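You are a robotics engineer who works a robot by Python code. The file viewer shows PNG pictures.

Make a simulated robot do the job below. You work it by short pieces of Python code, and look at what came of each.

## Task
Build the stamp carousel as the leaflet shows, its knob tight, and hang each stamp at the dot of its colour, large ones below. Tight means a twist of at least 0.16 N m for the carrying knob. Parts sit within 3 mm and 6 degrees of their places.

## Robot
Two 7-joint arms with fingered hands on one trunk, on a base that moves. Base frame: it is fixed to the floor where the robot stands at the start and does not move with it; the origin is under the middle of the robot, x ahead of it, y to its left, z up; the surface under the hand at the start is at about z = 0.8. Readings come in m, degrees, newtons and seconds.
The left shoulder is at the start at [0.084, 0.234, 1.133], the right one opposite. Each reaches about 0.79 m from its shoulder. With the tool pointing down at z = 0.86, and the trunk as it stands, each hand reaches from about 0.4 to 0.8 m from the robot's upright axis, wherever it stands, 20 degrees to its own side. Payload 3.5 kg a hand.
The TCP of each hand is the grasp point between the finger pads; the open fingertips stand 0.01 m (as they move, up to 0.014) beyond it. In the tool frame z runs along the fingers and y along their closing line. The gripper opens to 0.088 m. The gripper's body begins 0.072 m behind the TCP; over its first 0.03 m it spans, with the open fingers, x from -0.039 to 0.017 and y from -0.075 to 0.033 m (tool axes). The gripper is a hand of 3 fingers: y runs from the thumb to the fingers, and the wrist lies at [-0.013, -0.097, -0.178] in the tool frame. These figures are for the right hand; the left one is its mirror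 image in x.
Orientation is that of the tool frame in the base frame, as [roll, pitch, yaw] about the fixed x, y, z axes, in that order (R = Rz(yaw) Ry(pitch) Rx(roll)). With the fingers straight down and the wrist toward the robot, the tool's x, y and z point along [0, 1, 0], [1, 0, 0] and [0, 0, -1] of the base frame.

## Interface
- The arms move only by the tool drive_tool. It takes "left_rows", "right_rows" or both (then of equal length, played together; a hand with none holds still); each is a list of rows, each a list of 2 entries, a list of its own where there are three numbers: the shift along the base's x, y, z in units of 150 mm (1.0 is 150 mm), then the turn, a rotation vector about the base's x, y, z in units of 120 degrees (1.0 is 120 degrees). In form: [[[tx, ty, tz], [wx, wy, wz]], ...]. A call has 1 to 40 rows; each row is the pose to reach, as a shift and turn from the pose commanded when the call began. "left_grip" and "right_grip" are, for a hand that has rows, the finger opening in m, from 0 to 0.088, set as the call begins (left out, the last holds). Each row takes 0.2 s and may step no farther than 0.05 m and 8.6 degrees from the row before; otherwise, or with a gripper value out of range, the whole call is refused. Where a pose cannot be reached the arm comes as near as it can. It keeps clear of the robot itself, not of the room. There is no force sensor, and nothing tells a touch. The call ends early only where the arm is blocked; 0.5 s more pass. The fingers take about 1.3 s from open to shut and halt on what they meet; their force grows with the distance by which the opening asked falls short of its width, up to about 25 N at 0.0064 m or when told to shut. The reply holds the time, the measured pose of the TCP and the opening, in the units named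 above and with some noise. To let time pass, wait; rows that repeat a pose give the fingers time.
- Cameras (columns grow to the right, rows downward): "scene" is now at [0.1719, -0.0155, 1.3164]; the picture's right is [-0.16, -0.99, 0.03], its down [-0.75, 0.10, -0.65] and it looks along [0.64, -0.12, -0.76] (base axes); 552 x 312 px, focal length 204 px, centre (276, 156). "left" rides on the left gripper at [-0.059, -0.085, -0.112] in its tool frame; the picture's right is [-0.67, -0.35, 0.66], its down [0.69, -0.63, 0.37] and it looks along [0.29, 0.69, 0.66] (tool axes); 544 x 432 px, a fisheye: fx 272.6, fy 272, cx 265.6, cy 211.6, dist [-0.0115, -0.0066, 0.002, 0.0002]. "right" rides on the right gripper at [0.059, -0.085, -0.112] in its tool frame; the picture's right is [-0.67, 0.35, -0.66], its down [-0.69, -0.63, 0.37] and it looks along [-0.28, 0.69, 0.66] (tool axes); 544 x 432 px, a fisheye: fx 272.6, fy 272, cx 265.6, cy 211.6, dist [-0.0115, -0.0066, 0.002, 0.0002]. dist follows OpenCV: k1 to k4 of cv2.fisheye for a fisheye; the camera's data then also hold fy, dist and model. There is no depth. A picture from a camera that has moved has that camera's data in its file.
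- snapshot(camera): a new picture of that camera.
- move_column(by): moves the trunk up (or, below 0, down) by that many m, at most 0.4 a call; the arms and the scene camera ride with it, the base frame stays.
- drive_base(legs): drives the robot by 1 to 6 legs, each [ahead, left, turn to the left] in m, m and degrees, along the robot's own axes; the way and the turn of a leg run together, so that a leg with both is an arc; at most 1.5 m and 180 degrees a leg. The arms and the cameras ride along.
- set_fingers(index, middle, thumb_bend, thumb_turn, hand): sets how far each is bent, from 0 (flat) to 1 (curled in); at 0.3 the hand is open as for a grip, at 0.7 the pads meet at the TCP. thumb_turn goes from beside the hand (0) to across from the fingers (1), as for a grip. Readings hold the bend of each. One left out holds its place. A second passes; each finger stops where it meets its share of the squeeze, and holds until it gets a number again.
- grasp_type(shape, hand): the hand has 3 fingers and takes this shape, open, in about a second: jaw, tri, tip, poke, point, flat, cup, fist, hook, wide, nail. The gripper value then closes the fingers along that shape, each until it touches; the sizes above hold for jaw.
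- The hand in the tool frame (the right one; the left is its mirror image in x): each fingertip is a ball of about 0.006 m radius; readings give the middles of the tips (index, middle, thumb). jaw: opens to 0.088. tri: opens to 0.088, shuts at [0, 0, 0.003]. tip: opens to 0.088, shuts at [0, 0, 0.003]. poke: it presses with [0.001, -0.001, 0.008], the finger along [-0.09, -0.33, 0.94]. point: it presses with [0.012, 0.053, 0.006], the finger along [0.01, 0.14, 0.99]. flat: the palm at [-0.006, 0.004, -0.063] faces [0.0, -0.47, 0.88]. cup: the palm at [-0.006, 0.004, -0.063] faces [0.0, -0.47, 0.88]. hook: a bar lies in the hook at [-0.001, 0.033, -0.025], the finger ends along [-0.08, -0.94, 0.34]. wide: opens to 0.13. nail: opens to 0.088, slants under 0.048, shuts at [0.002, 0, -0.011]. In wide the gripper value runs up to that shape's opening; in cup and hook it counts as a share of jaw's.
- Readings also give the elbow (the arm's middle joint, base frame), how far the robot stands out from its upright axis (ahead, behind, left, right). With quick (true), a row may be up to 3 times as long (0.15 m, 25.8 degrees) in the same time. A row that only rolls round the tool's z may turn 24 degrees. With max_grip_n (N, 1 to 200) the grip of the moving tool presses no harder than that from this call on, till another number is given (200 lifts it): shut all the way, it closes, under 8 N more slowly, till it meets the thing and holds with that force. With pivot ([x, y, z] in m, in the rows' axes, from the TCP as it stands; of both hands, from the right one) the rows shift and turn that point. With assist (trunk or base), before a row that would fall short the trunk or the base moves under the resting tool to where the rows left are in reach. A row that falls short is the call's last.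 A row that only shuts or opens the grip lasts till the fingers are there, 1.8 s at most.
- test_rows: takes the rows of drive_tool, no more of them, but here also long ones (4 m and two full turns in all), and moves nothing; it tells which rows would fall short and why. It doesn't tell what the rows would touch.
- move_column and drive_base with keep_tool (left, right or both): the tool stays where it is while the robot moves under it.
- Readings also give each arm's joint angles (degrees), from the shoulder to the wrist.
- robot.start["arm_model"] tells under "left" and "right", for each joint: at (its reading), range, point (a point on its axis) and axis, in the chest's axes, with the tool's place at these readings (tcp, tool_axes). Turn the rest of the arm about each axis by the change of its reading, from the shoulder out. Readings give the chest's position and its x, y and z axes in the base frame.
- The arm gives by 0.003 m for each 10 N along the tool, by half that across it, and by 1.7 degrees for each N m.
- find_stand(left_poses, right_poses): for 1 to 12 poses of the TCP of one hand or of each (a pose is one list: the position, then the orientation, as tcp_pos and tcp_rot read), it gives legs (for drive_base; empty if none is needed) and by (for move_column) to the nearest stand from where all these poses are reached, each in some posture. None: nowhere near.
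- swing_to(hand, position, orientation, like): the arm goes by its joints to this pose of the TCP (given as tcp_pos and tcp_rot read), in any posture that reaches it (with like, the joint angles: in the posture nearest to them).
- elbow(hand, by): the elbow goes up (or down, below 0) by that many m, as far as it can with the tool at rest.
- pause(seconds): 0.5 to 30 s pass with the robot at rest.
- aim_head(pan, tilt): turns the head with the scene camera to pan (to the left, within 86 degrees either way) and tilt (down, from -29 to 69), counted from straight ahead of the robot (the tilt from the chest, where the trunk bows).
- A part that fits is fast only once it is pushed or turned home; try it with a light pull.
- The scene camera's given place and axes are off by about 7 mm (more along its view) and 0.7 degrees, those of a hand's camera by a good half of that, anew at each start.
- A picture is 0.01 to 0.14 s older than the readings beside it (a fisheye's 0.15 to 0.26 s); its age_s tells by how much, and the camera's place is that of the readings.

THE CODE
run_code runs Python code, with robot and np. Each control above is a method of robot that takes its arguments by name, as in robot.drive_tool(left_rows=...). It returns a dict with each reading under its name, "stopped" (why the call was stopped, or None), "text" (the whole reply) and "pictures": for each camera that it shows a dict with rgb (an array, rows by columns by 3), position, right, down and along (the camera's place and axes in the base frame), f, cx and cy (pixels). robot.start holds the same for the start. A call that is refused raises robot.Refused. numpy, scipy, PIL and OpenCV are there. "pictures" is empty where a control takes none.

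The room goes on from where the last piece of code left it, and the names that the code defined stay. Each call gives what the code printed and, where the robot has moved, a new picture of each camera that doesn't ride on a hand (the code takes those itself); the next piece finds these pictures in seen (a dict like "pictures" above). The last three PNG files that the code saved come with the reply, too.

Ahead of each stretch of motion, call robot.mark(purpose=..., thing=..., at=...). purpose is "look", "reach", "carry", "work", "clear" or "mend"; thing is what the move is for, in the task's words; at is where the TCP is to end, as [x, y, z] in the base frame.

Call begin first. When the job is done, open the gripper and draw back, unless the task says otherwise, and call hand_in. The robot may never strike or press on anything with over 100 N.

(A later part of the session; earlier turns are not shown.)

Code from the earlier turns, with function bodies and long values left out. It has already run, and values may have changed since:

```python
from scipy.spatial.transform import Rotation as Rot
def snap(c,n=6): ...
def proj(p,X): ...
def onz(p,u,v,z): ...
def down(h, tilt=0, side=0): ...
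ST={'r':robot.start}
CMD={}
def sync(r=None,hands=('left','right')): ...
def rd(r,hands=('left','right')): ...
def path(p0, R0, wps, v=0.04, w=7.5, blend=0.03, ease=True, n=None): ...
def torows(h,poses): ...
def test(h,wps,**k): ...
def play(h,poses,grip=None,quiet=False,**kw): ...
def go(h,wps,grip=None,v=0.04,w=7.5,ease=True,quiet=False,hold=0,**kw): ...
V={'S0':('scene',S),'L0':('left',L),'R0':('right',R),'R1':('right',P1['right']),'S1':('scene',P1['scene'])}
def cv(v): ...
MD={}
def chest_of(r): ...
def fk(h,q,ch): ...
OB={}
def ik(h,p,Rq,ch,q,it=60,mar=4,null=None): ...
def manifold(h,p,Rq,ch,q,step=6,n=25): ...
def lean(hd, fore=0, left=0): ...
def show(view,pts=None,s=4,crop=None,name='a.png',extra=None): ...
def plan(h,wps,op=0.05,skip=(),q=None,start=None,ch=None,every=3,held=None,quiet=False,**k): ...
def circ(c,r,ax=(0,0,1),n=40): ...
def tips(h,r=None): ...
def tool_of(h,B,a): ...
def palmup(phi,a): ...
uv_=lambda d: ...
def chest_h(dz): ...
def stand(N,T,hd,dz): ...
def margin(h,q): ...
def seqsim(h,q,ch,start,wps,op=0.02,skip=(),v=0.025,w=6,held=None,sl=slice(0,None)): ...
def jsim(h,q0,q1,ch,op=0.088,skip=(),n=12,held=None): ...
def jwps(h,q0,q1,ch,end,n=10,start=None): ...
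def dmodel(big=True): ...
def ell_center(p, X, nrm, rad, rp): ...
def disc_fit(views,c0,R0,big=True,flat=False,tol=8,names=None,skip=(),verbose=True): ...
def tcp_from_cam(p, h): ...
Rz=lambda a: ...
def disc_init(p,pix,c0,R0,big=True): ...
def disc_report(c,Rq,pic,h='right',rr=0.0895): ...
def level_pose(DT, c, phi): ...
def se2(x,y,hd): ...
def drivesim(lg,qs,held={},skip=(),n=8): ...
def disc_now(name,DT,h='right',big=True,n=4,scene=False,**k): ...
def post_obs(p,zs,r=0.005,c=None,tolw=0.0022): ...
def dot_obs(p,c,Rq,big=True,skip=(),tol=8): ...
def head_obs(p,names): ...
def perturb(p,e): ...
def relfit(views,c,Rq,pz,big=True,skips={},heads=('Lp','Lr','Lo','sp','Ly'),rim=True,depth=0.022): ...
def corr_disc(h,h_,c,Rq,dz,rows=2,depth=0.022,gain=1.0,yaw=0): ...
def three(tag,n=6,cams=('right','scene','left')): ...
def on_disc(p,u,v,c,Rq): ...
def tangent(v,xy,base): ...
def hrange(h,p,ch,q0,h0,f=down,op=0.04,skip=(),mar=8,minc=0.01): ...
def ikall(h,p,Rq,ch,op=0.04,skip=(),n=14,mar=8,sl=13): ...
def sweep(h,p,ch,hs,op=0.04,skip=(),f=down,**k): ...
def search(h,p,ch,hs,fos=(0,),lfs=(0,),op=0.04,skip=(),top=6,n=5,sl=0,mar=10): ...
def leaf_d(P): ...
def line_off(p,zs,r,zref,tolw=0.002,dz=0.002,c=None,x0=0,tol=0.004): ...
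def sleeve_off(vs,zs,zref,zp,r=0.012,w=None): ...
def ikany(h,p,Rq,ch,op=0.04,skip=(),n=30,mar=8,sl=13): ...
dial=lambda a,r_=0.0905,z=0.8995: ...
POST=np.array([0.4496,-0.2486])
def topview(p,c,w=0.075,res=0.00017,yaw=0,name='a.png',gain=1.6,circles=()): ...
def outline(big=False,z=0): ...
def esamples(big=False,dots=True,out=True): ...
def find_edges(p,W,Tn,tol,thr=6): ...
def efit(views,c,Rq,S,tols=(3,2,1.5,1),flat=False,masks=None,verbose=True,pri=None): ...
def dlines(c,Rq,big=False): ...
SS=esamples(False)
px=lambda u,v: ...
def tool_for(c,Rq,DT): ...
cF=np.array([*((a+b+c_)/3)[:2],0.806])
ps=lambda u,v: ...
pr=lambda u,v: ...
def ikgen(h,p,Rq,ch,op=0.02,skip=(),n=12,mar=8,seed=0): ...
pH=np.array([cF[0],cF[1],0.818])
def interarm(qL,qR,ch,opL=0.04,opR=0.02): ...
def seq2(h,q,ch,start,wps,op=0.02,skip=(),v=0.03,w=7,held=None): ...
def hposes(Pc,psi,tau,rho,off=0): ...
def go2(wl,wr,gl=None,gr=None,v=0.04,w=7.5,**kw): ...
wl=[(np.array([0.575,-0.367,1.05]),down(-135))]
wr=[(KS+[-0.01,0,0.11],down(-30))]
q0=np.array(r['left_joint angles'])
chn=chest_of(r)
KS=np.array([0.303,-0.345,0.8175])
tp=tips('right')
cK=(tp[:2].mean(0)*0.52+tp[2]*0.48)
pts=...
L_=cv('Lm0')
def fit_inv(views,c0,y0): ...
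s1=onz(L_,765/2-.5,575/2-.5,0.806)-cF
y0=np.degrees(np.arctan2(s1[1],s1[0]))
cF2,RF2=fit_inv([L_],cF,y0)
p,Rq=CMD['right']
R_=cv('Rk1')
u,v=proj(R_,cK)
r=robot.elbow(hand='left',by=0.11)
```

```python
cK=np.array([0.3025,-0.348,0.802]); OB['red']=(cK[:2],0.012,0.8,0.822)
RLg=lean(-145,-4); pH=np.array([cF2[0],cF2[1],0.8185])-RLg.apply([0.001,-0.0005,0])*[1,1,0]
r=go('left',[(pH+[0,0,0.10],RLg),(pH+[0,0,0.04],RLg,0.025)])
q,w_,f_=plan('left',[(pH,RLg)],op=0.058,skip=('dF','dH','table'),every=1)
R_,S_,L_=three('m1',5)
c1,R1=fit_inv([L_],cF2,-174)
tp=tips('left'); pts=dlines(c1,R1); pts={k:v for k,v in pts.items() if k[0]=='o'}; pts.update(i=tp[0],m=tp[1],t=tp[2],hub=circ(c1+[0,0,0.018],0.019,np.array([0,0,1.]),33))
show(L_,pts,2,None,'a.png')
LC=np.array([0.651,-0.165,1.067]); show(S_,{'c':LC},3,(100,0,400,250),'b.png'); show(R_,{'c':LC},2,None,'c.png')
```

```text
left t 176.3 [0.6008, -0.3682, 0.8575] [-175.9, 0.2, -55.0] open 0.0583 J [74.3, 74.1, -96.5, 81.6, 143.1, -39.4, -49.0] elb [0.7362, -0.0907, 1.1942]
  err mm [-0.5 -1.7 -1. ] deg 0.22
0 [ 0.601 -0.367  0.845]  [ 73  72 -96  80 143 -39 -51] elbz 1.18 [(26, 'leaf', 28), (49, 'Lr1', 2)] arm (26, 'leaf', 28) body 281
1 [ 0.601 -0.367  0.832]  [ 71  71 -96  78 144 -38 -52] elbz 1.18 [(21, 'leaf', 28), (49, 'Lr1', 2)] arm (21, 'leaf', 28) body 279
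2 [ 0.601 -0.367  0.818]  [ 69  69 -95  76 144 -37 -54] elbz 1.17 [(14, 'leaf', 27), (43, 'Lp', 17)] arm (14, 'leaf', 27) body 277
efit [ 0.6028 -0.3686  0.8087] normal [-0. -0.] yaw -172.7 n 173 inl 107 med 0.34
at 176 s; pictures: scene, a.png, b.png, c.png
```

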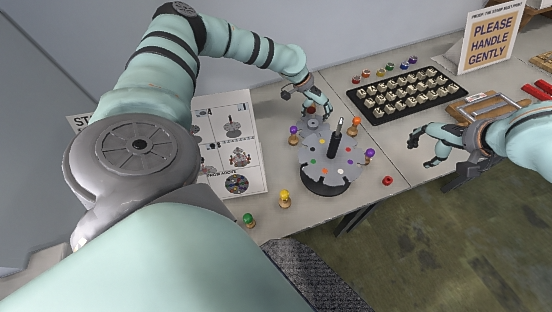

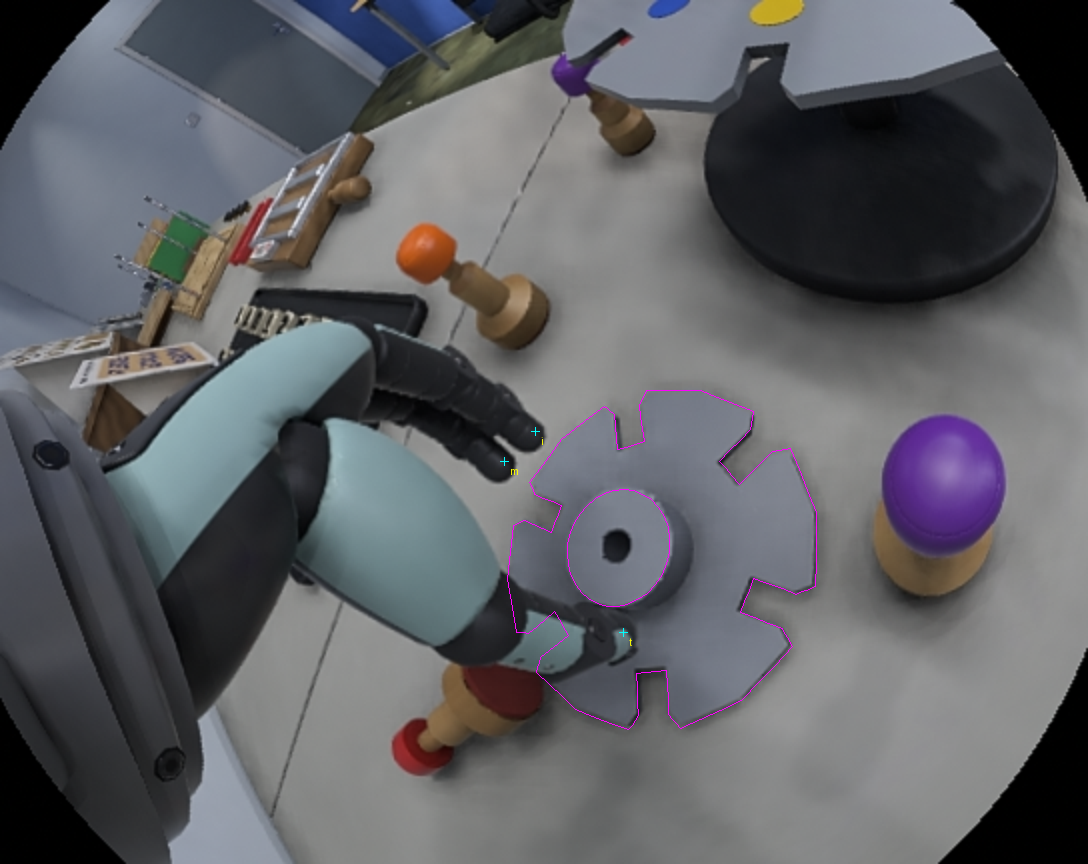

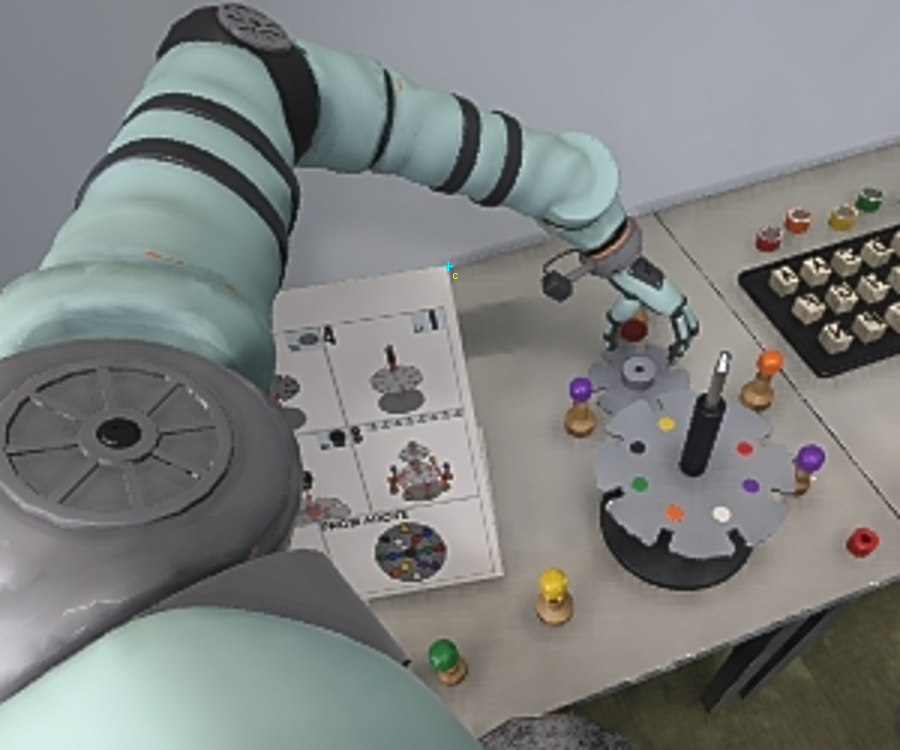

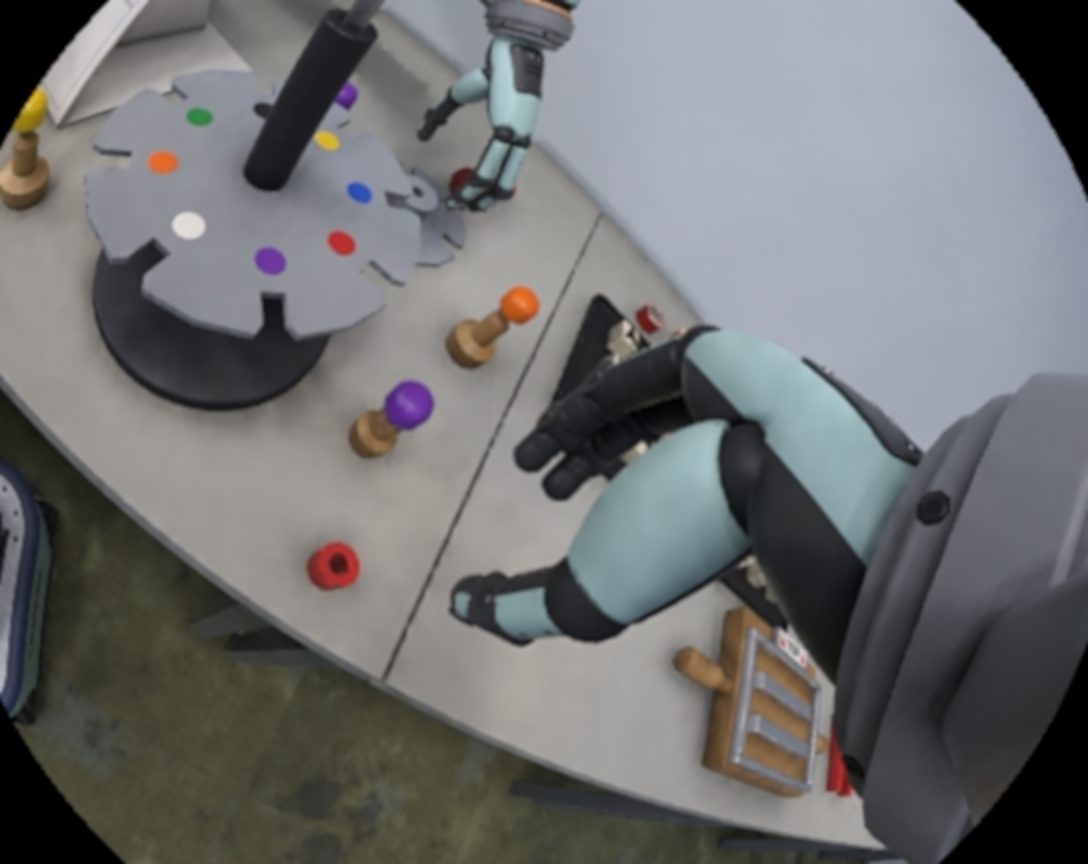

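```python
pH=np.array([0.6023,-0.3675,0.8195])-RLg.apply([0.0012,-0.0005,0])*[1,1,0]
r=go('left',[(pH,RLg,0.015)],grip=0.054,hold=1); print(tips('left'))
r=play('left',[CMD['left']],grip=0.0,max_grip_n=18); print(r['left_fingertips'],tips('left'))
V['Lm2']=('left',snap('left',5)); L_=cv('Lm2'); c1,R1=fit_inv([L_],cF2,-174)
DTi=disc_report(c1,R1,V['Lm2'][1],'left',0.0615)
tp=tips('left'); pts=dlines(c1,R1); pts={k:v for k,v in pts.items() if k[0]=='o'}; pts.update(i=tp[0],m=tp[1],t=tp[2],hub=circ(c1+[0,0,0.018],0.019,np.array([0,0,1.]),33))
show(L_,pts,3.3,(150,135,400,420),'a.png')
```

```text
left t 177.7 [0.6008, -0.3682, 0.8183] [-175.9, 0.2, -55.0] open 0.0546 J [68.3, 70.7, -92.4, 77.7, 141.5, -38.1, -51.6] elb [0.7287, -0.0941, 1.1658]
  err mm [-0.4 -1.4 -1.2] deg 0.22
[[ 0.5706 -0.383   0.8125]
 [ 0.5792 -0.3945  0.8126]
 [ 0.6278 -0.3493  0.8181]]
left t 179.4 [0.6007, -0.3678, 0.818] [-176.0, 0.2, -55.0] open 0.0313 J [68.2, 70.6, -92.4, 77.7, 141.6, -38.1, -51.7] elb [0.7276, -0.0911, 1.1654]
  err mm [-0.5 -1.  -1.5] deg 0.2
[[-0.0059, 0.0206, 0.0028], [0.01, 0.0204, 0.0031], [0.0, -0.0237, 0.0016]] [[ 0.5806 -0.3746  0.8138]
 [ 0.5899 -0.3875  0.8134]
 [ 0.6202 -0.3542  0.8181]]
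efit [ 0.603  -0.368   0.8052] normal [-0.3  1. ] yaw -173.3 n 152 inl 87 med 0.34
in tool: centre [-0.0011 -0.0018  0.0104] normal [-0.0193 -0.0773 -0.9968] level at a=85.6 roll -1.1 lowest rim 0.8001 hub 0.7829
at 179 s; pictures: scene, a.png
```

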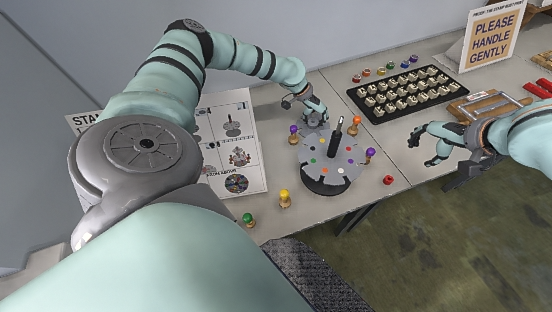

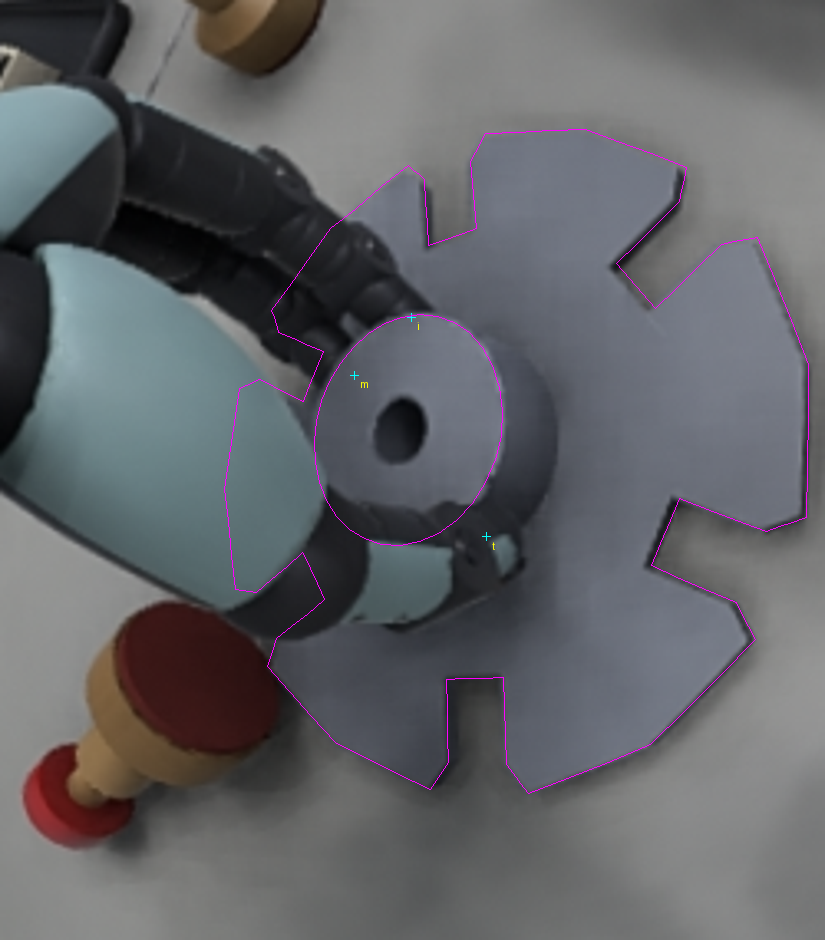

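```python
p,Rq=CMD['left']
r=go('left',[(p+[-0.003,0.003,0.008],Rq,0.006),(p+[-0.005,0.004,0.03],Rq,0.012)],hold=3); print(r['left_fingertips'])
SI=[s for s in esamples(False,dots=False)]+[(0.019*uv_(a)+[0,0,0.018],uv_(a+90),'h') for a in range(0,360,15)]+[(0.0054*uv_(a)+[0,0,0.018],uv_(a+90),'h') for a in range(0,360,30)]
def inv_now(name,DT):
    V[name]=('left',snap('left',5)); L_=cv(name); t_,Rh=tcp_from_cam(V[name][1],'left')
    c1,R1=efit([L_],t_+Rh.apply(DT[0]),Rh*DT[1],SI,tols=(3,2,1.5,1)); return c1,R1,disc_report(c1,R1,V[name][1],'left',0.0615)
c1,R1,DTi2=inv_now('Lm3',DTi)
pts={k:v for k,v in dlines(c1,R1).items() if k[0]=='o'}; show('Lm3',pts,3.3,(150,135,400,420),'a.png')
PHI=-23.5; Pc=np.array([0.44,-0.41,1.08]); chn=chest_of(r)
RRh=down(PHI,90); ppre=Pc-0.105*uv_(PHI)
qR=np.array(r['right_joint angles']); qpre,ok=ik('right',ppre,RRh,chn,[59,20,-62,75,37,49,-6]); print(ok,np.round(qpre))
jsim('right',qR,qpre,chn,op=0.04,n=8)
print(seq2('right',qpre,chn,(ppre,RRh),[(Pc-0.04*uv_(PHI),RRh)],op=0.04))
heldI=np.array([[*(DTi2[0]+0.055*uv_(a)+[0,0,0.002]),0.008] for a in range(0,360,30)])
OB.pop('dF',None); OB.pop('dH',None)
pLh,RLh=tool_for(Pc+[0,0,0.002],Rz(PHI+180+30),DTi2); print(pLh,RLh.as_euler('xyz',degrees=True))
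q,w_,f_=plan('left',[(p+[-0.008,0.0,0.12],Rq),(pLh+[0.06,0,-0.03],RLh),(pLh,RLh)],op=0.04,held=heldI,every=4)
```

```text
left t 181.1 [0.5965, -0.3632, 0.8485] [-176.0, 0.2, -55.0] open 0.0289 J [71.9, 74.3, -93.5, 83.1, 139.2, -38.8, -46.5] elb [0.7366, -0.0873, 1.1834]
  err mm [ 0.3 -0.4 -1. ] deg 0.2
[[-0.0045, 0.0205, 0.0033], [0.0079, 0.0205, 0.0028], [0.0, -0.0237, 0.0016]]
efit [ 0.5987 -0.365   0.8353] normal [-1.2  0.5] yaw -172.0 n 166 inl 117 med 0.30
in tool: centre [ 0.0005 -0.0015  0.0108] normal [-0.022  -0.0618 -0.9978] level at a=86.5 roll -1.3 lowest rim 0.8299 hub 0.8129
True [ 56.  29. -62.  84.  37.  49.  -4.]
0.00 [ 0.288 -0.343  0.969] [(96, 'D', 0), (108, 'sp', 0)] 182
0.12 [ 0.318 -0.355  0.971] [(91, 'D', 0), (104, 'sp', 0)] 182
0.25 [ 0.341 -0.368  0.98 ] [(94, 'D', 2), (106, 'sp', 2)] 181
0.38 [ 0.359 -0.378  0.994] [(96, 'D', 2), (107, 'sp', 2)] 180
0.50 [ 0.369 -0.386  1.01 ] [(105, 'D', 2), (118, 'sp', 2)] 178
0.62 [ 0.373 -0.389  1.029] [(118, 'D', 2), (133, 'sp', 2)] 175
0.75 [ 0.37  -0.387  1.048] [(122, 'D', 17), (144, 'slL', 2)] 172
0.88 [ 0.36  -0.38   1.066] [(115, 'D', 17), (147, 'post', 2)] 168
1.00 [ 0.344 -0.368  1.08 ] [(110, 'D', 17), (147, 'post', 2)] 165
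{'q': array([ 62.6114,  17.3626, -63.6004,  67.86  ,  35.7555,  51.7069,  -2.4738]), 'J': [63, 17, -64, 68, 36, 52, -2], 'mar': 40, 'cl': (75, 'D', 17), 'jump': 6, 'body': 140, 'j6': -52}
[ 0.4381 -0.411   1.0927] [-176.4554    1.2583  -56.4489]
0 [ 0.596 -0.363  0.864]  [ 74  75 -94  84 139 -40 -45] elbz 1.19 [(6, 'Lr1', 32), (15, 'Lp', 39)] arm (31, 'leaf', 28) body 285
4 [ 0.594 -0.366  0.922]  [ 81  80 -95  88 139 -46 -38] elbz 1.22 [(33, 'Lp', 39), (36, 'D', 37)] arm (64, 'leaf', 28) body 287
8 [ 0.569 -0.378  0.97 ]  [ 88  79 -95  89 139 -51 -30] elbz 1.24 [(56, 'D', 38), (75, 'Lo', 35)] arm (92, 'leaf', 28) body 279
12 [ 0.535 -0.394  1.014]  [ 95  76 -95  88 141 -56 -23] elbz 1.26 [(94, 'D', 38), (94, 'slL', 38)] arm (122, 'leaf', 28) body 268
16 [ 0.501 -0.41   1.059]  [100  71 -94  84 143 -61 -17] elbz 1.28 [(103, 'post', 38), (109, 'slL', 38)] arm (139, 'leaf', 23) body 257
20 [ 0.451 -0.411  1.086]  [106  67 -95  84 142 -62 -10] elbz 1.29 [(97, 'post', 39), (118, 'slL', 39)] arm (155, 'leaf', 23) body 243
21 [ 0.438 -0.411  1.093]  [107  66 -95  84 142 -62  -8] elbz 1.30 [(100, 'post', 39), (123, 'slL', 39)] arm (159, 'leaf', 23) body 239
at 181 s; pictures: scene, a.png
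```

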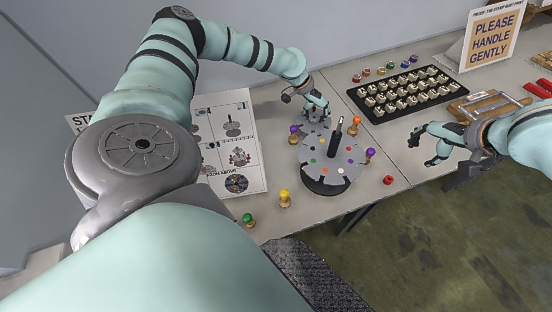

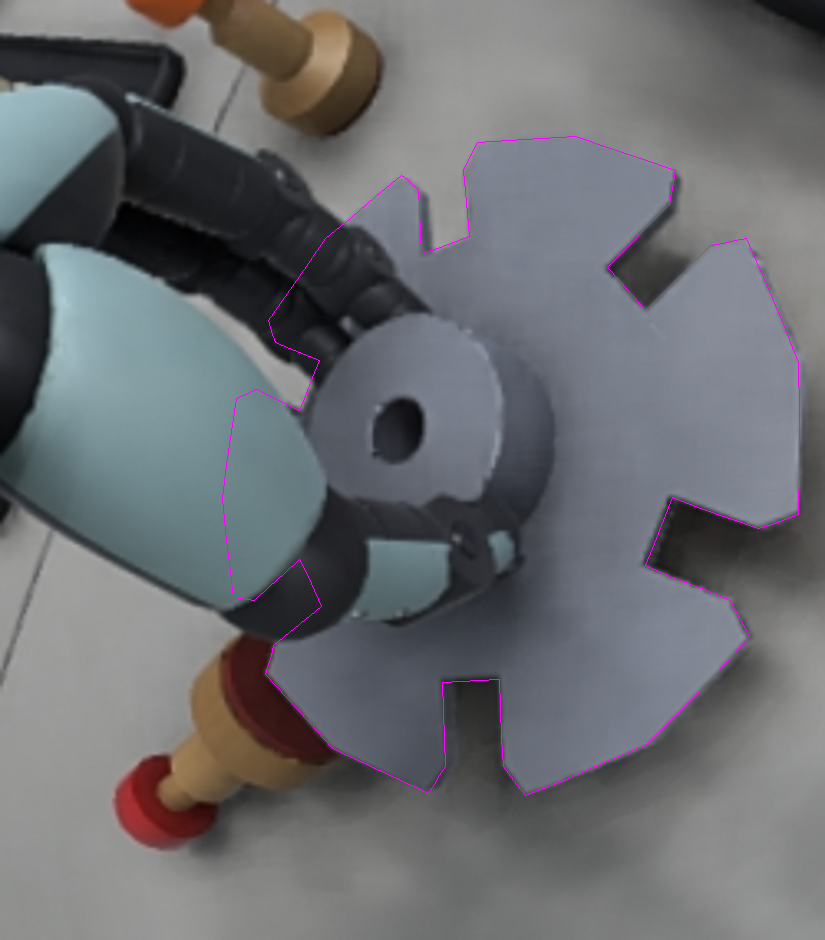

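```python
robot.mark(purpose='mend',thing='small disc',at=[float(x) for x in ppre])
r=robot.swing_to(hand='right',position=[float(x) for x in ppre],orientation=[float(x) for x in RRh.as_euler('xyz',degrees=True)],like=[float(x) for x in qpre]); ST['r']=r; CMD['right']=(ppre,RRh); rd(r,('right',)); print(r['stopped'])
p,Rq=CMD['left']
robot.mark(purpose='mend',thing='small disc',at=[float(x) for x in pLh])
r=go('left',[(p+[-0.002,-0.005,0.04],Rq,0.02),(p+[-0.004,-0.008,0.09],Rq,0.03),(pLh+[0.06,-0.01,-0.02],RLh),(pLh,RLh,0.02)],v=0.035)
c1,R1,DTi2=inv_now('Lm4',DTi2)
R_,S_,L_=three('m4',5)
pts={k:v for k,v in dlines(c1,R1).items() if k[0]=='o'}; tp=tips('right'); pts.update(i=tp[0],m=tp[1],t=tp[2])
show(L_,pts,2,None,'a.png'); show(R_,pts,2,None,'c.png')
u,v=proj(S_,Pc); show(S_,pts,7,(int(u-60),int(v-60),int(u+70),int(v+50)),'b.png')
```

```text
Traceback (most recent call last):
  File "code134", line 2, in <module>
    r=robot.swing_to(hand='right',position=[float(x) for x in ppre],orientation=[float(x) for x in RRh.as_euler('xyz',degrees=True)],like=[float(x) for x in qpre]); ST['r']=r; CMD['right']=(ppre,RRh); rd(r,('right',)); print(r['stopped'])
Refused: it found no way there; nothing moved
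at 181 s; pictures: scene
```

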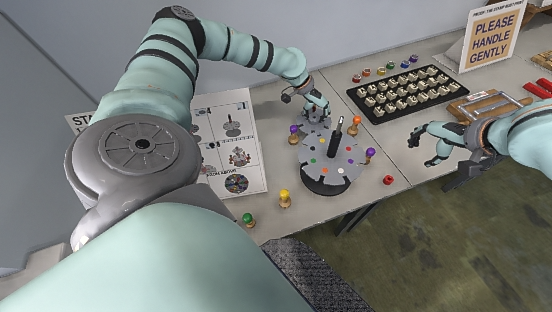

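```python
print(RRh.as_euler('xyz',degrees=True), robot.start['arm_model']['right'] if False else MD['right']['rng'].tolist())
qR=np.array(ST['r']['right_joint angles'])
w1=jwps('right',qR,qpre,chn,(ppre,RRh),n=8)
for k in (3,5,6,7,8):
    print(k); test('right',w1[:k])
```

```text
[90.  -0.  66.5] [[-66.0, 170.0], [-23.0, 147.0], [-147.0, 147.0], [2.0, 144.0], [-164.0, 164.0], [-164.0, 164.0], [-172.0, 172.0]]
3
every row is in reach
right fingertips at the last pose, as now bent (base frame): [[0.38, -0.388, 1.004], [0.374, -0.4, 1.002], [0.34, -0.369, 0.974]]
5
every row is in reach
right fingertips at the last pose, as now bent (base frame): [[0.389, -0.395, 1.048], [0.383, -0.407, 1.047], [0.362, -0.384, 1.004]]
6
every row is in reach
right fingertips at the last pose, as now bent (base frame): [[0.382, -0.39, 1.07], [0.377, -0.403, 1.069], [0.363, -0.384, 1.021]]
7
every row is in reach
right fingertips at the last pose, as now bent (base frame): [[0.368, -0.38, 1.089], [0.363, -0.393, 1.089], [0.357, -0.379, 1.037]]
8
every row is in reach
right fingertips at the last pose, as now bent (base frame): [[0.348, -0.365, 1.105], [0.343, -0.378, 1.105], [0.346, -0.37, 1.052]]
at 181 s; pictures: scene
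```

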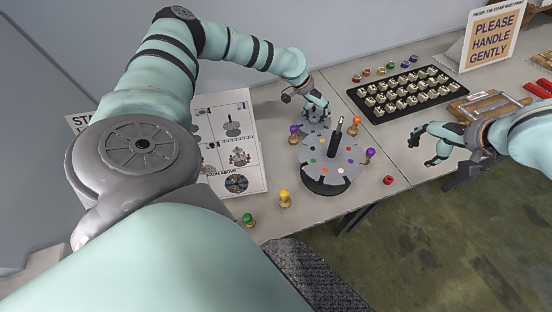

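```python
pho=Pc-0.04*uv_(PHI); qho,ok=ik('right',pho,RRh,chn,qpre)
heldR=np.array([[*(np.array([0,0,0.04])+0.055*np.array([np.cos(a),0,np.sin(a)])),0.008] for a in np.radians(range(0,360,30))]+[[0,0.012,0.04,0.02]])
for phe,seed in ((20,[93,35,-76,92,-31,50,-42]),(35,[93,25,-86,72,-35,70,-45]),(35,[70,25,-50,72,-35,90,-45])):
    Re=palmup(phe,-4); pe=np.array([*POST,1.11])-0.04*uv_(phe)
    qe,ok=ik('right',pe,Re,chn,seed); print(phe,ok,np.round(qe))
    jsim('right',qho,qe,chn,op=0.005,n=8,held=heldR)
    w2=jwps('right',qho,qe,chn,(pe,Re),n=10,start=(pho,RRh))
    s_=seq2('right',qho,chn,(pho,RRh),w2+[(pe-[0,0,0.097],Re)],skip=('post','slL'),held=heldR); print(s_)
    allw=w1+[(pho,RRh)]+w2+[(pe-[0,0,0.05],Re),(pe-[0,0,0.1],Re)]
    r_=robot.test_rows(right_rows=torows('right',[(a,b) for a,b in allw])); print(r_['text'][:600])
```

```text
20 True [ 95.  36. -79.  91. -53.  50. -71.]
0.00 [ 0.403 -0.394  1.08 ] [(75, 'D', 17), (100, 'post', 43)] 140
0.12 [ 0.418 -0.368  1.098] [(77, 'D', 17), (78, 'post', 43)] 151
0.25 [ 0.429 -0.344  1.11 ] [(64, 'post', 43), (87, 'D', 17)] 160
0.38 [ 0.435 -0.321  1.117] [(57, 'post', 43), (89, 'slL', 43)] 167
0.50 [ 0.438 -0.302  1.12 ] [(55, 'post', 43), (89, 'slL', 43)] 173
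0.62 [ 0.436 -0.286  1.12 ] [(50, 'post', 6), (93, 'slL', 43)] 177
0.75 [ 0.431 -0.273  1.118] [(47, 'post', 3), (88, 'slL', 6)] 178
0.88 [ 0.423 -0.265  1.114] [(45, 'post', 44), (91, 'slL', 6)] 177
1.00 [ 0.412 -0.262  1.11 ] [(34, 'post', 44), (88, 'slL', 44)] 174
{'q': array([ 88.7932,  31.468 , -86.9342,  87.3827, -48.0058,  42.8113, -81.5477]), 'J': [89, 31, -87, 87, -48, 43, -82], 'mar': 41, 'cl': (68, 'D', 7), 'jump': 3, 'body': 143, 'j6': -52}
every row is in reach
right fingertips at the last pose, as now bent (base frame): [[0.417, -0.266, 0.983], [0.413, -0.252, 0.983], [0.412, -0.262, 1.036]]
35 True [ 96.  26. -77.  71. -53.  76. -98.]
0.00 [ 0.403 -0.394  1.08 ] [(75, 'D', 17), (100, 'post', 43)] 140
0.12 [ 0.416 -0.376  1.101] [(74, 'D', 17), (87, 'post', 43)] 148
0.25 [ 0.427 -0.356  1.118] [(81, 'post', 43), (85, 'D', 17)] 154
0.38 [ 0.435 -0.335  1.129] [(79, 'post', 43), (108, 'D', 17)] 159
0.50 [ 0.44  -0.315  1.135] [(67, 'post', 6), (110, 'slL', 9)] 162
0.62 [ 0.441 -0.296  1.135] [(56, 'post', 6), (101, 'slL', 9)] 164
0.75 [ 0.438 -0.282  1.13 ] [(53, 'post', 6), (94, 'slL', 6)] 164
0.88 [ 0.43  -0.273  1.121] [(53, 'post', 3), (93, 'slL', 6)] 163
1.00 [ 0.417 -0.272  1.11 ] [(34, 'post', 44), (88, 'slL', 44)] 161
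{'q': array([  87.7467,   22.0038,  -81.9845,   66.8506,  -53.4469,   71.4489, -104.8304]), 'J': [88, 22, -82, 67, -53, 71, -105], 'mar': 41, 'cl': (68, 'D', 7), 'jump': 4, 'body': 142, 'j6': -75}
every row is in reach
right fingertips at the last pose, as now bent (base frame): [[0.423, -0.273, 0.983], [0.416, -0.261, 0.983], [0.417, -0.271, 1.036]]
35 True [ 86.  22. -59.  71. -76.  86. -92.]
0.00 [ 0.403 -0.394  1.08 ] [(75, 'D', 17), (100, 'post', 43)] 140
0.12 [ 0.413 -0.374  1.107] [(76, 'D', 17), (89, 'post', 43)] 145
0.25 [ 0.421 -0.351  1.128] [(82, 'post', 43), (88, 'D', 17)] 150
0.38 [ 0.427 -0.327  1.141] [(79, 'post', 43), (111, 'D', 17)] 154
0.50 [ 0.432 -0.304  1.146] [(75, 'post', 6), (119, 'slL', 9)] 157
0.62 [ 0.433 -0.285  1.144] [(63, 'post', 6), (108, 'slL', 9)] 159
0.75 [ 0.432 -0.272  1.136] [(56, 'post', 6), (99, 'slL', 6)] 161
0.88 [ 0.426 -0.267  1.123] [(54, 'post', 3), (95, 'slL', 6)] 162
1.00 [ 0.417 -0.272  1.11 ] [(34, 'post', 44), (88, 'slL', 44)] 162
{'q': array([  86.8561,   21.8568,  -80.4364,   66.8398,  -55.546 ,   72.1487, -104.124 ]), 'J': [87, 22, -80, 67, -56, 72, -104], 'mar': 41, 'cl': (68, 'D', 7), 'jump': 4, 'body': 142, 'j6': -76}
every row is in reach
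right fingertips at the last pose, as now bent (base frame): [[0.423, -0.273, 0.983], [0.416, -0.261, 0.983], [0.417, -0.271, 1.036]]
at 181 s; pictures: scene
```

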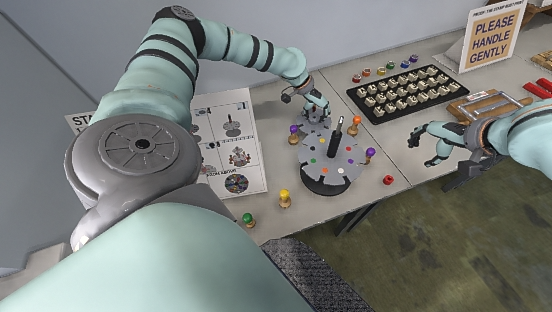

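```python
robot.mark(purpose='mend',thing='small disc',at=[float(x) for x in pLh])
p,Rq=CMD['left']
wl=[(p+[-0.002,-0.005,0.04],Rq,0.02),(p+[-0.004,-0.008,0.09],Rq,0.025),(pLh+[0.09,-0.0,-0.05],RLh,0.03),(pLh+[0.04,-0.012,0],RLh,0.02)]
r=go2(wl,w1,w=7)
r=go('left',[(pLh,RLh,0.02)],quiet=True); rd(r)
c1,R1,DTi2=inv_now('Lm4',DTi2)
R_,S_,L_=three('m4',5)
pts={k:v for k,v in dlines(c1,R1).items() if k[0]=='o'}; tp=tips('right'); pts.update(i=tp[0],m=tp[1],t=tp[2])
show(L_,pts,2,None,'a.png'); show(R_,pts,2,None,'c.png')
u,v=proj(S_,Pc); show(S_,pts,7,(int(u-60),int(v-60),int(u+70),int(v+50)),'b.png')
```

```text
left t 185.0 [0.4786, -0.4255, 1.0919] [-176.7, 1.2, -56.2] open 0.0288 J [104.5, 68.0, -94.0, 79.7, 145.6, -65.4, -14.0] elb [0.6781, -0.1267, 1.2904]
right t 185.0 [0.3423, -0.3696, 1.08] [89.9, 0.1, 66.3] open 0.039 J [33.2, -3.0, -13.9, 83.0, 144.1, -47.6, -94.1] elb [0.0567, -0.0523, 0.9221]
left t 186.3 [0.4369, -0.413, 1.0911] [-176.7, 1.2, -56.2] open 0.0288 J [106.5, 66.0, -94.6, 85.0, 141.0, -61.5, -7.4] elb [0.6691, -0.1313, 1.2983]
right t 186.3 [0.3442, -0.3677, 1.0796] [90.0, 0.0, 66.3] open 0.039 J [33.1, -3.0, -14.1, 83.2, 143.9, -47.4, -94.0] elb [0.0567, -0.0523, 0.9221]
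efit [ 0.4403 -0.4139  1.079 ] normal [ 0.1 -0.6] yaw -171.9 n 163 inl 117 med 0.26
in tool: centre [ 0.0003 -0.0019  0.0107] normal [-0.0103 -0.0556 -0.9984] level at a=86.8 roll -0.6 lowest rim 1.0743 hub 1.0568
at 186 s; pictures: scene, a.png, c.png, b.png
```

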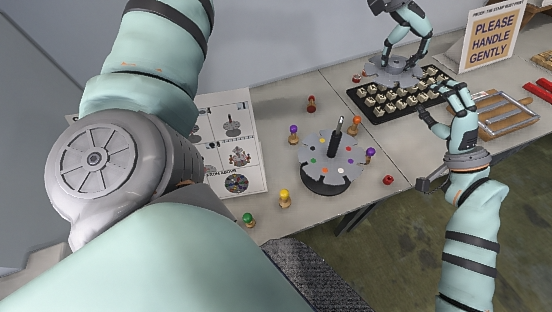

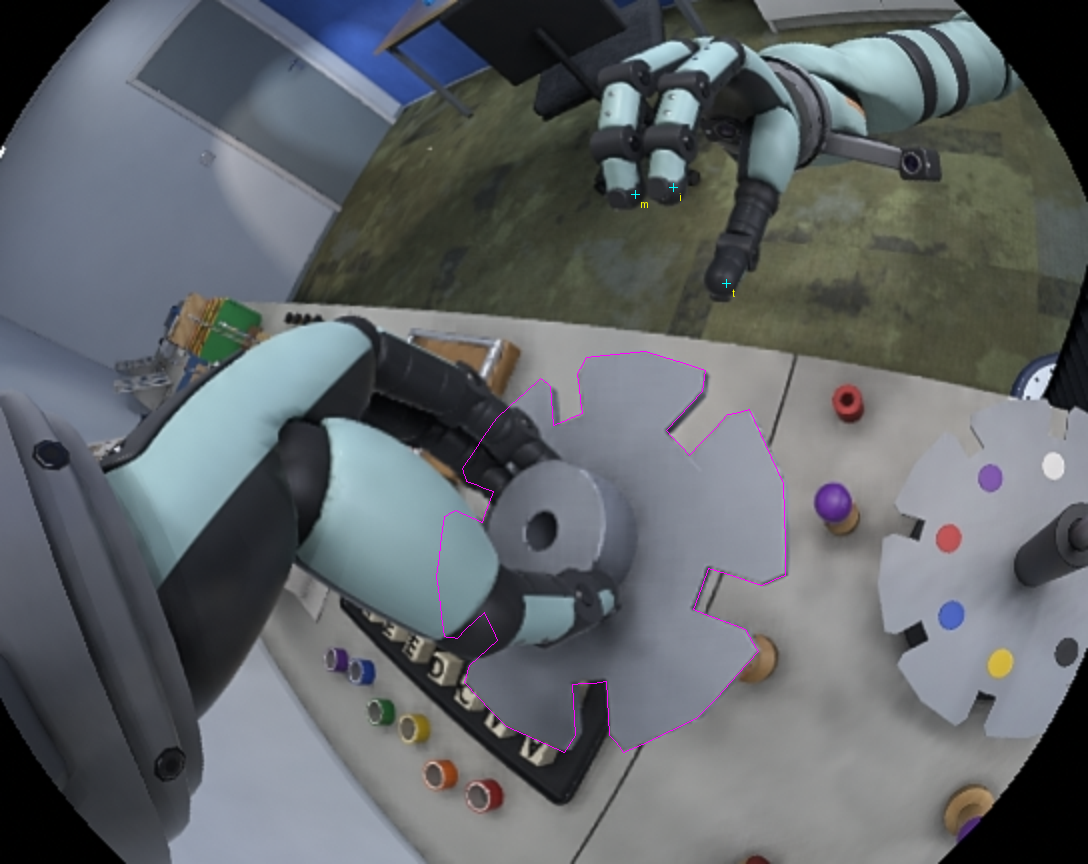

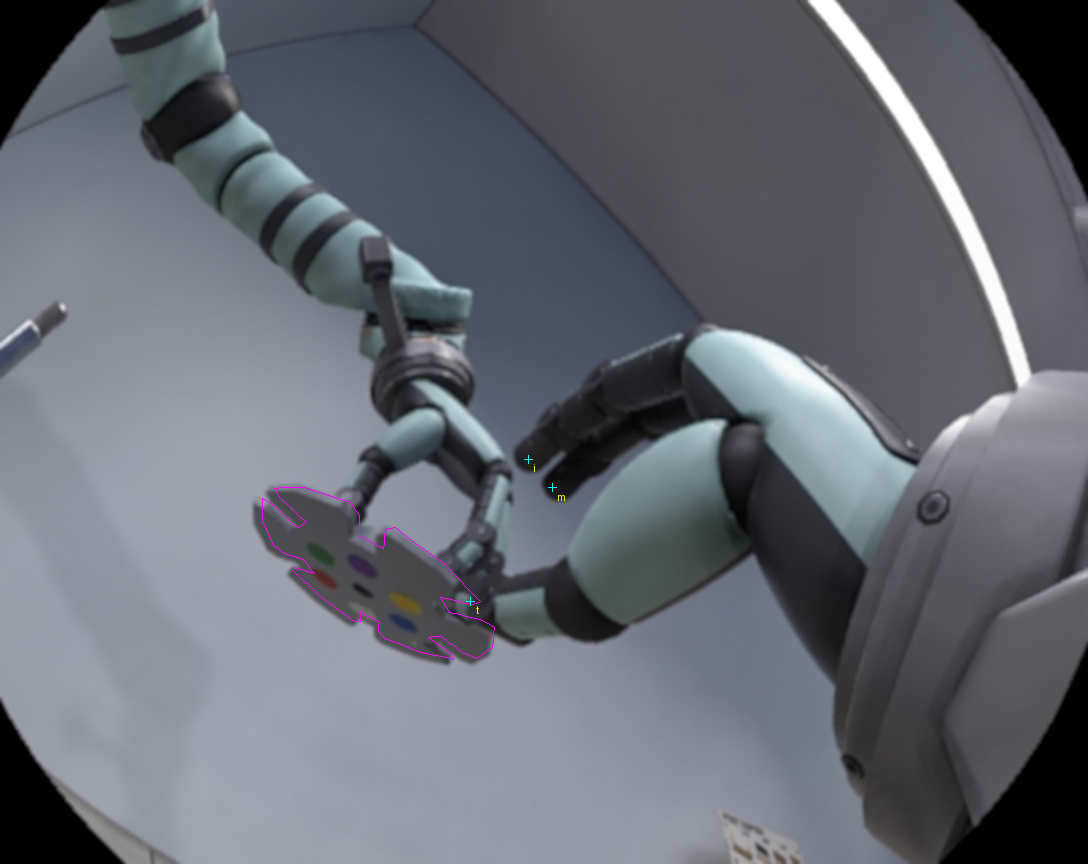

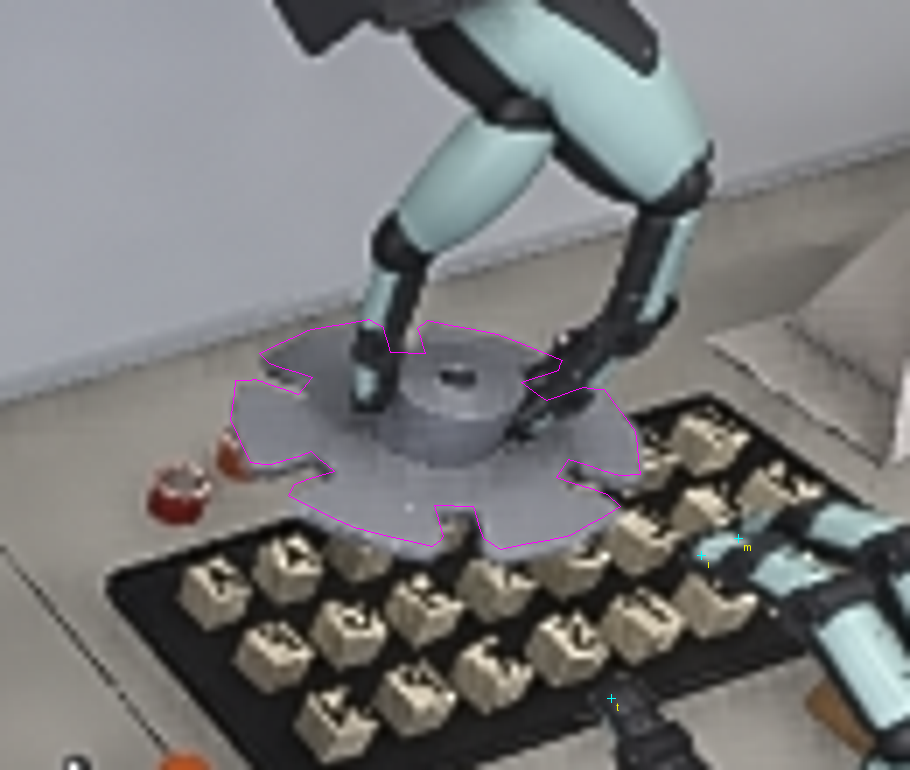

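```python
chn=chest_of(ST['r']); qR=np.array(ST['r']['right_joint angles'])
# disc pose from all cameras (dots side seen by the right camera)
cI,RI=efit([L_],c1,R1,SI); 
Rdots=RI*Rot.from_euler('x',180,degrees=True)
cB=cI+RI.apply([0,0,-0.004])
for k in range(6):
    Rk=Rdots*Rz(60*k); print(k,np.round(proj(R_,cB+Rk.apply(dmodel(False)['dg']))*2))
sec=np.degrees(np.arctan2(*RI.apply([1,0,0])[[1,0]]))-30; PH2=sec+180; print('sector',sec,PH2)
RRh=down(PH2,90); pho=cI-[0,0,0.002]-0.040*uv_(PH2)-RRh.apply([-0.0012,0,0])
s0=seq2('right',qR,chn,CMD['right'],[(pho,RRh)],op=0.02); print(s0); qho=s0['q']
for phe,seed in ((-25,[60,26,-82,112,14,-45,-100]),(-25,[45,12,-55,118,45,-75,-135]),(20,[95,36,-79,91,127,-50,109])):
    Re=palmup(phe,-4); pe=np.array([*POST,1.11])-0.04*uv_(phe)
    qe,ok=ik('right',pe,Re,chn,seed); print(phe,ok,np.round(qe))
    jsim('right',qho,qe,chn,op=0.005,n=6,held=heldR)
    w2=jwps('right',qho,qe,chn,(pe,Re),n=10,start=(pho,RRh))
    s_=seq2('right',qho,chn,(pho,RRh),w2+[(pe-[0,0,0.097],Re)],skip=('post','slL'),held=heldR); print(s_)
    allw=[(pho,RRh)]+w2+[(pe-[0,0,0.05],Re),(pe-[0,0,0.1],Re)]
    r_=robot.test_rows(right_rows=torows('right',[(a,b) for a,b in allw])); print(r_['text'][:600])
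```

```text
efit [ 0.4403 -0.4139  1.0789] normal [ 0.  -0.5] yaw -171.9 n 163 inl 117 med 0.25
0 [408. 603.]
1 [365. 567.]
2 [323. 556.]
3 [327. 579.]
4 [365. 611.]
5 [405. 623.]
sector -201.9331239898016 -21.9331239898016
{'q': array([  44.2765,  -10.4077,   -9.8253,   63.3926,  147.9299,  -53.7321, -100.9547]), 'J': [44, -10, -10, 63, 148, -54, -101], 'mar': 13, 'cl': (75, 'D', 17), 'jump': 7, 'body': 27, 'j6': 49}
-25 True [  93.   34.  -74.  124.   58.  -60. -101.]
0.00 [ 0.404 -0.398  1.077] [(75, 'D', 17), (102, 'post', 43)] 41
0.17 [ 0.446 -0.347  1.124] [(71, 'post', 43), (108, 'slL', 17)] 77
0.33 [ 0.471 -0.3    1.134] [(52, 'post', 43), (94, 'slL', 43)] 110
0.50 [ 0.477 -0.268  1.126] [(37, 'post', 43), (81, 'slL', 32)] 137
0.67 [ 0.466 -0.251  1.115] [(33, 'post', 43), (79, 'slL', 43)] 143
0.83 [ 0.443 -0.242  1.109] [(37, 'post', 44), (86, 'slL', 44)] 110
1.00 [ 0.413 -0.232  1.11 ] [(34, 'post', 44), (88, 'slL', 44)] 78
{'q': array([  60.757 ,   23.5421,  -64.7389,  120.4763,   48.0881,  -69.1526, -121.4298]), 'J': [61, 24, -65, 120, 48, -69, -121], 'mar': 14, 'cl': (68, 'D', 7), 'jump': 5, 'body': 47, 'j6': 54}
right hand would fall short: row 12, 13 (row 12: the arm would meet the robot's body; short by 0.026 m and 0.0 degrees; another posture of the arm reaches the last pose; with assist the robot looks for a place from which the rows are in reach)
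right fingertips at the last pose, as now bent (base frame): [[0.415, -0.239, 0.983], [0.421, -0.226, 0.983], [0.414, -0.233, 1.036]]
-25 True [  59.   12.  -44.  123.   67.  -97. -124.]
0.00 [ 0.404 -0.398  1.077] [(75, 'D', 17), (102, 'post', 43)] 41
0.17 [ 0.431 -0.346  1.105] [(59, 'post', 43), (90, 'D', 17)] 54
0.33 [ 0.447 -0.299  1.109] [(29, 'post', 43), (69, 'slL', 43)] 68
0.50 [ 0.452 -0.267  1.1  ] [(15, 'post', 43), (53, 'slL', 43)] 83
0.67 [ 0.447 -0.249  1.092] [(17, 'post', 43), (54, 'slL', 43)] 97
0.83 [ 0.433 -0.24   1.094] [(20, 'post', 44), (71, 'slL', 44)] 105
1.00 [ 0.413 -0.232  1.11 ] [(34, 'post', 44), (88, 'slL', 44)] 78
{'q': array([  52.1307,   18.467 ,  -57.371 ,  120.18  ,   50.2607,  -75.645 , -130.0777]), 'J': [52, 18, -57, 120, 50, -76, -130], 'mar': 14, 'cl': (68, 'D', 7), 'jump': 5, 'body': 44, 'j6': 55}
right hand would fall short: row 11, 12, 13 (row 11: the arm would meet the robot's body; short by 0.008 m and 152.0 degrees; another posture of the arm reaches the last pose; with assist the robot looks for a place from which the rows are in reach)
right fingertips at the last pose, as now bent (base frame): [[0.415, -0.239, 0.983], [0.421, -0.226, 0.983], [0.414, -0.233, 1.036]]
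20 True [ 95.  36. -79.  91. 153. -50. 135.]
0.00 [ 0.404 -0.398  1.077] [(75, 'D', 17), (102, 'post', 43)] 41
0.17 [ 0.434 -0.341  1.134] [(97, 'post', 32), (139, 'slL', 17)] 78
0.33 [ 0.448 -0.285  1.164] [(93, 'post', 38), (135, 'slL', 38)] 112
0.50 [ 0.453 -0.244  1.173] [(73, 'post', 39), (121, 'slL', 38)] 140
0.67 [ 0.452 -0.227  1.165] [(75, 'post', 39), (123, 'slL', 39)] 155
0.83 [ 0.442 -0.234  1.142] [(56, 'post', 7), (105, 'slL', 7)] 152
1.00 [ 0.412 -0.262  1.11 ] [(34, 'post', 44), (88, 'slL', 44)] 174
{'q': array([ 90.6888,  31.4373, -89.5443,  87.2096, 158.1455, -41.5255, 117.344 ]), 'J': [91, 31, -90, 87, 158, -42, 117], 'mar': 1, 'cl': (68, 'D', 7), 'jump': 8, 'body': 49, 'j6': 42}
every row is in reach
right fingertips at the last pose, as now bent (base frame): [[0.417, -0.266, 0.983], [0.413, -0.252, 0.983], [0.412, -0.262, 1.036]]
at 186 s; pictures: scene
```

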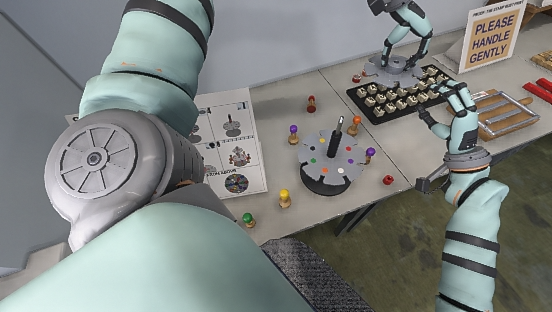

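```python
pL,RL=CMD['left']
def turn_about(h,c,angs):
    p,Rq=CMD[h]; return [(np.array(c)+Rz(a).apply(p-c),Rz(a)*Rq) for a in angs]
wl=turn_about('left',cI,(20,40,60))
q,w_,f_=plan('left',wl,op=0.03,every=4); test('left',wl)
print(interarm(q,qho,chn,0.03,0.02))
for phe,seed in ((35,[96,26,-77,71,127,-76,82]),):
    Re=palmup(phe,-4); pe=np.array([*POST,1.11])-0.04*uv_(phe)
    qe,ok=ik('right',pe,Re,chn,seed); print(phe,ok,np.round(qe))
    jsim('right',qho,qe,chn,op=0.005,n=6,held=heldR)
    w2=jwps('right',qho,qe,chn,(pe,Re),n=10,start=(pho,RRh))
    s_=seq2('right',qho,chn,(pho,RRh),w2+[(pe-[0,0,0.097],Re)],skip=('post','slL'),held=heldR); print(s_)
    allw=[(pho,RRh)]+w2+[(pe-[0,0,0.05],Re),(pe-[0,0,0.1],Re)]
    r_=robot.test_rows(right_rows=torows('right',[(a,b) for a,b in allw])); print(r_['text'][:600])
```

```text
0 [ 0.438 -0.411  1.093]  [107  66 -96  86 139 -60  -4] elbz 1.30 [(145, 'post', 2), (161, 'leaf', 23)] arm (161, 'leaf', 23) body 239
4 [ 0.437 -0.412  1.093]  [ 112   67 -102   90  130  -54   12] elbz 1.32 [(142, 'post', 2), (160, 'slL', 2)] arm (158, 'post', 17) body 236
8 [ 0.437 -0.412  1.093]  [ 118   66 -109   94  121  -50   31] elbz 1.33 [(140, 'post', 2), (159, 'slL', 2)] arm (160, 'post', 17) body 229
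12 [ 0.437 -0.413  1.093]  [ 123   64 -115   97  113  -49   50] elbz 1.35 [(139, 'post', 2), (158, 'slL', 2)] arm (165, 'post', 17) body 221
16 [ 0.437 -0.414  1.093]  [ 128   61 -121   98  109  -51   69] elbz 1.37 [(139, 'post', 2), (158, 'slL', 2)] arm (167, 'post', 14) body 213
19 [ 0.437 -0.414  1.093]  [ 130   58 -124   98  107  -54   82] elbz 1.38 [(140, 'post', 2), (159, 'slL', 2)] arm (165, 'post', 14) body 208
every row is in reach
left fingertips at the last pose, as now bent (base frame): [[0.432, -0.436, 1.088], [0.446, -0.434, 1.088], [0.434, -0.392, 1.091]]
(14, 2, 0)
35 True [ 88.  23. -64.  70. 158. -83. 135.]
0.00 [ 0.404 -0.398  1.077] [(75, 'D', 17), (102, 'post', 43)] 41
0.17 [ 0.432 -0.341  1.117] [(81, 'post', 32), (129, 'slL', 5)] 72
0.33 [ 0.441 -0.291  1.138] [(75, 'post', 38), (113, 'slL', 38)] 99
0.50 [ 0.441 -0.258  1.147] [(45, 'post', 38), (94, 'slL', 38)] 123
0.67 [ 0.439 -0.245  1.146] [(52, 'post', 39), (102, 'slL', 39)] 142
0.83 [ 0.434 -0.25   1.133] [(54, 'post', 7), (99, 'slL', 7)] 155
1.00 [ 0.417 -0.272  1.11 ] [(34, 'post', 44), (88, 'slL', 44)] 163
{'q': array([ 82.9888,  20.782 , -73.6095,  66.5399, 157.7573, -75.7461, 120.9112]), 'J': [83, 21, -74, 67, 158, -76, 121], 'mar': 1, 'cl': (68, 'D', 7), 'jump': 8, 'body': 48, 'j6': 53}
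every row is in reach
right fingertips at the last pose, as now bent (base frame): [[0.423, -0.273, 0.983], [0.416, -0.261, 0.983], [0.417, -0.271, 1.036]]
at 186 s; pictures: scene
```

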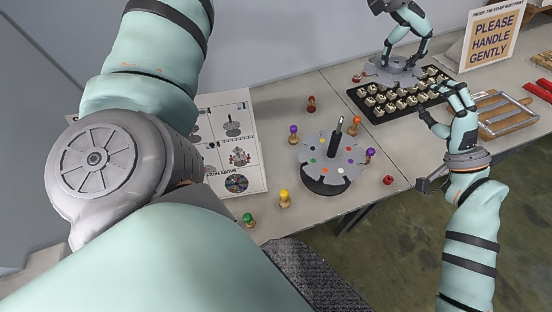

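```python
r=go('left',wl,w=7)
c1,R1,DTi2=inv_now('Lm5',DTi2)
R_,S_,L_=three('m5',5)
cI,RI=efit([L_],c1,R1,SI)
Rdots=RI*Rot.from_euler('x',180,degrees=True)*Rz(120); cB=cI+RI.apply([0,0,-0.004])
Sd=[s for s in SS if s[2]!='o']
cB2,Rd2=efit([R_],cB,Rdots,SS,tols=(3,2,1.5,1),pri=lambda c,R:(R*Rdots.inv()).as_rotvec()/0.003); print(cB)
pts=dlines(cB2,Rd2); tp=tips('right'); pts.update(i=tp[0],m=tp[1],t=tp[2])
u,v=proj(R_,cB); show(R_,pts,5,(int(u-75),int(v-90),int(u+110),int(v+60)),'c.png')
pts={k:v for k,v in dlines(cI,RI).items() if k[0]=='o'}; pts.update(i=tp[0],m=tp[1],t=tp[2]); show(L_,pts,2,None,'a.png')
```

```text
left t 189.3 [0.4362, -0.4152, 1.0925] [-176.7, 1.3, 3.4] open 0.0284 J [131.3, 58.8, -124.7, 99.3, 106.7, -53.5, 82.7] elb [0.6144, -0.1168, 1.3823]
  err mm [-0.5 -0.8 -0.2] deg 0.29
efit [ 0.4374 -0.4129  1.0794] normal [ 0.1 -0.1] yaw -113.0 n 166 inl 106 med 0.35
in tool: centre [ 0.0003 -0.0021  0.0106] normal [-0.0177 -0.0577 -0.9982] level at a=86.7 roll -1.0 lowest rim 1.0752 hub 1.0573
efit [ 0.4373 -0.4128  1.0793] normal [-0.1 -0. ] yaw -113.0 n 166 inl 105 med 0.32
efit [ 0.4352 -0.4116  1.0727] normal [-0.4  0.4] yaw 126.5 n 283 inl 207 med 0.26
[ 0.4374 -0.4128  1.0753]
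at 189 s; pictures: scene, c.png, a.png
```

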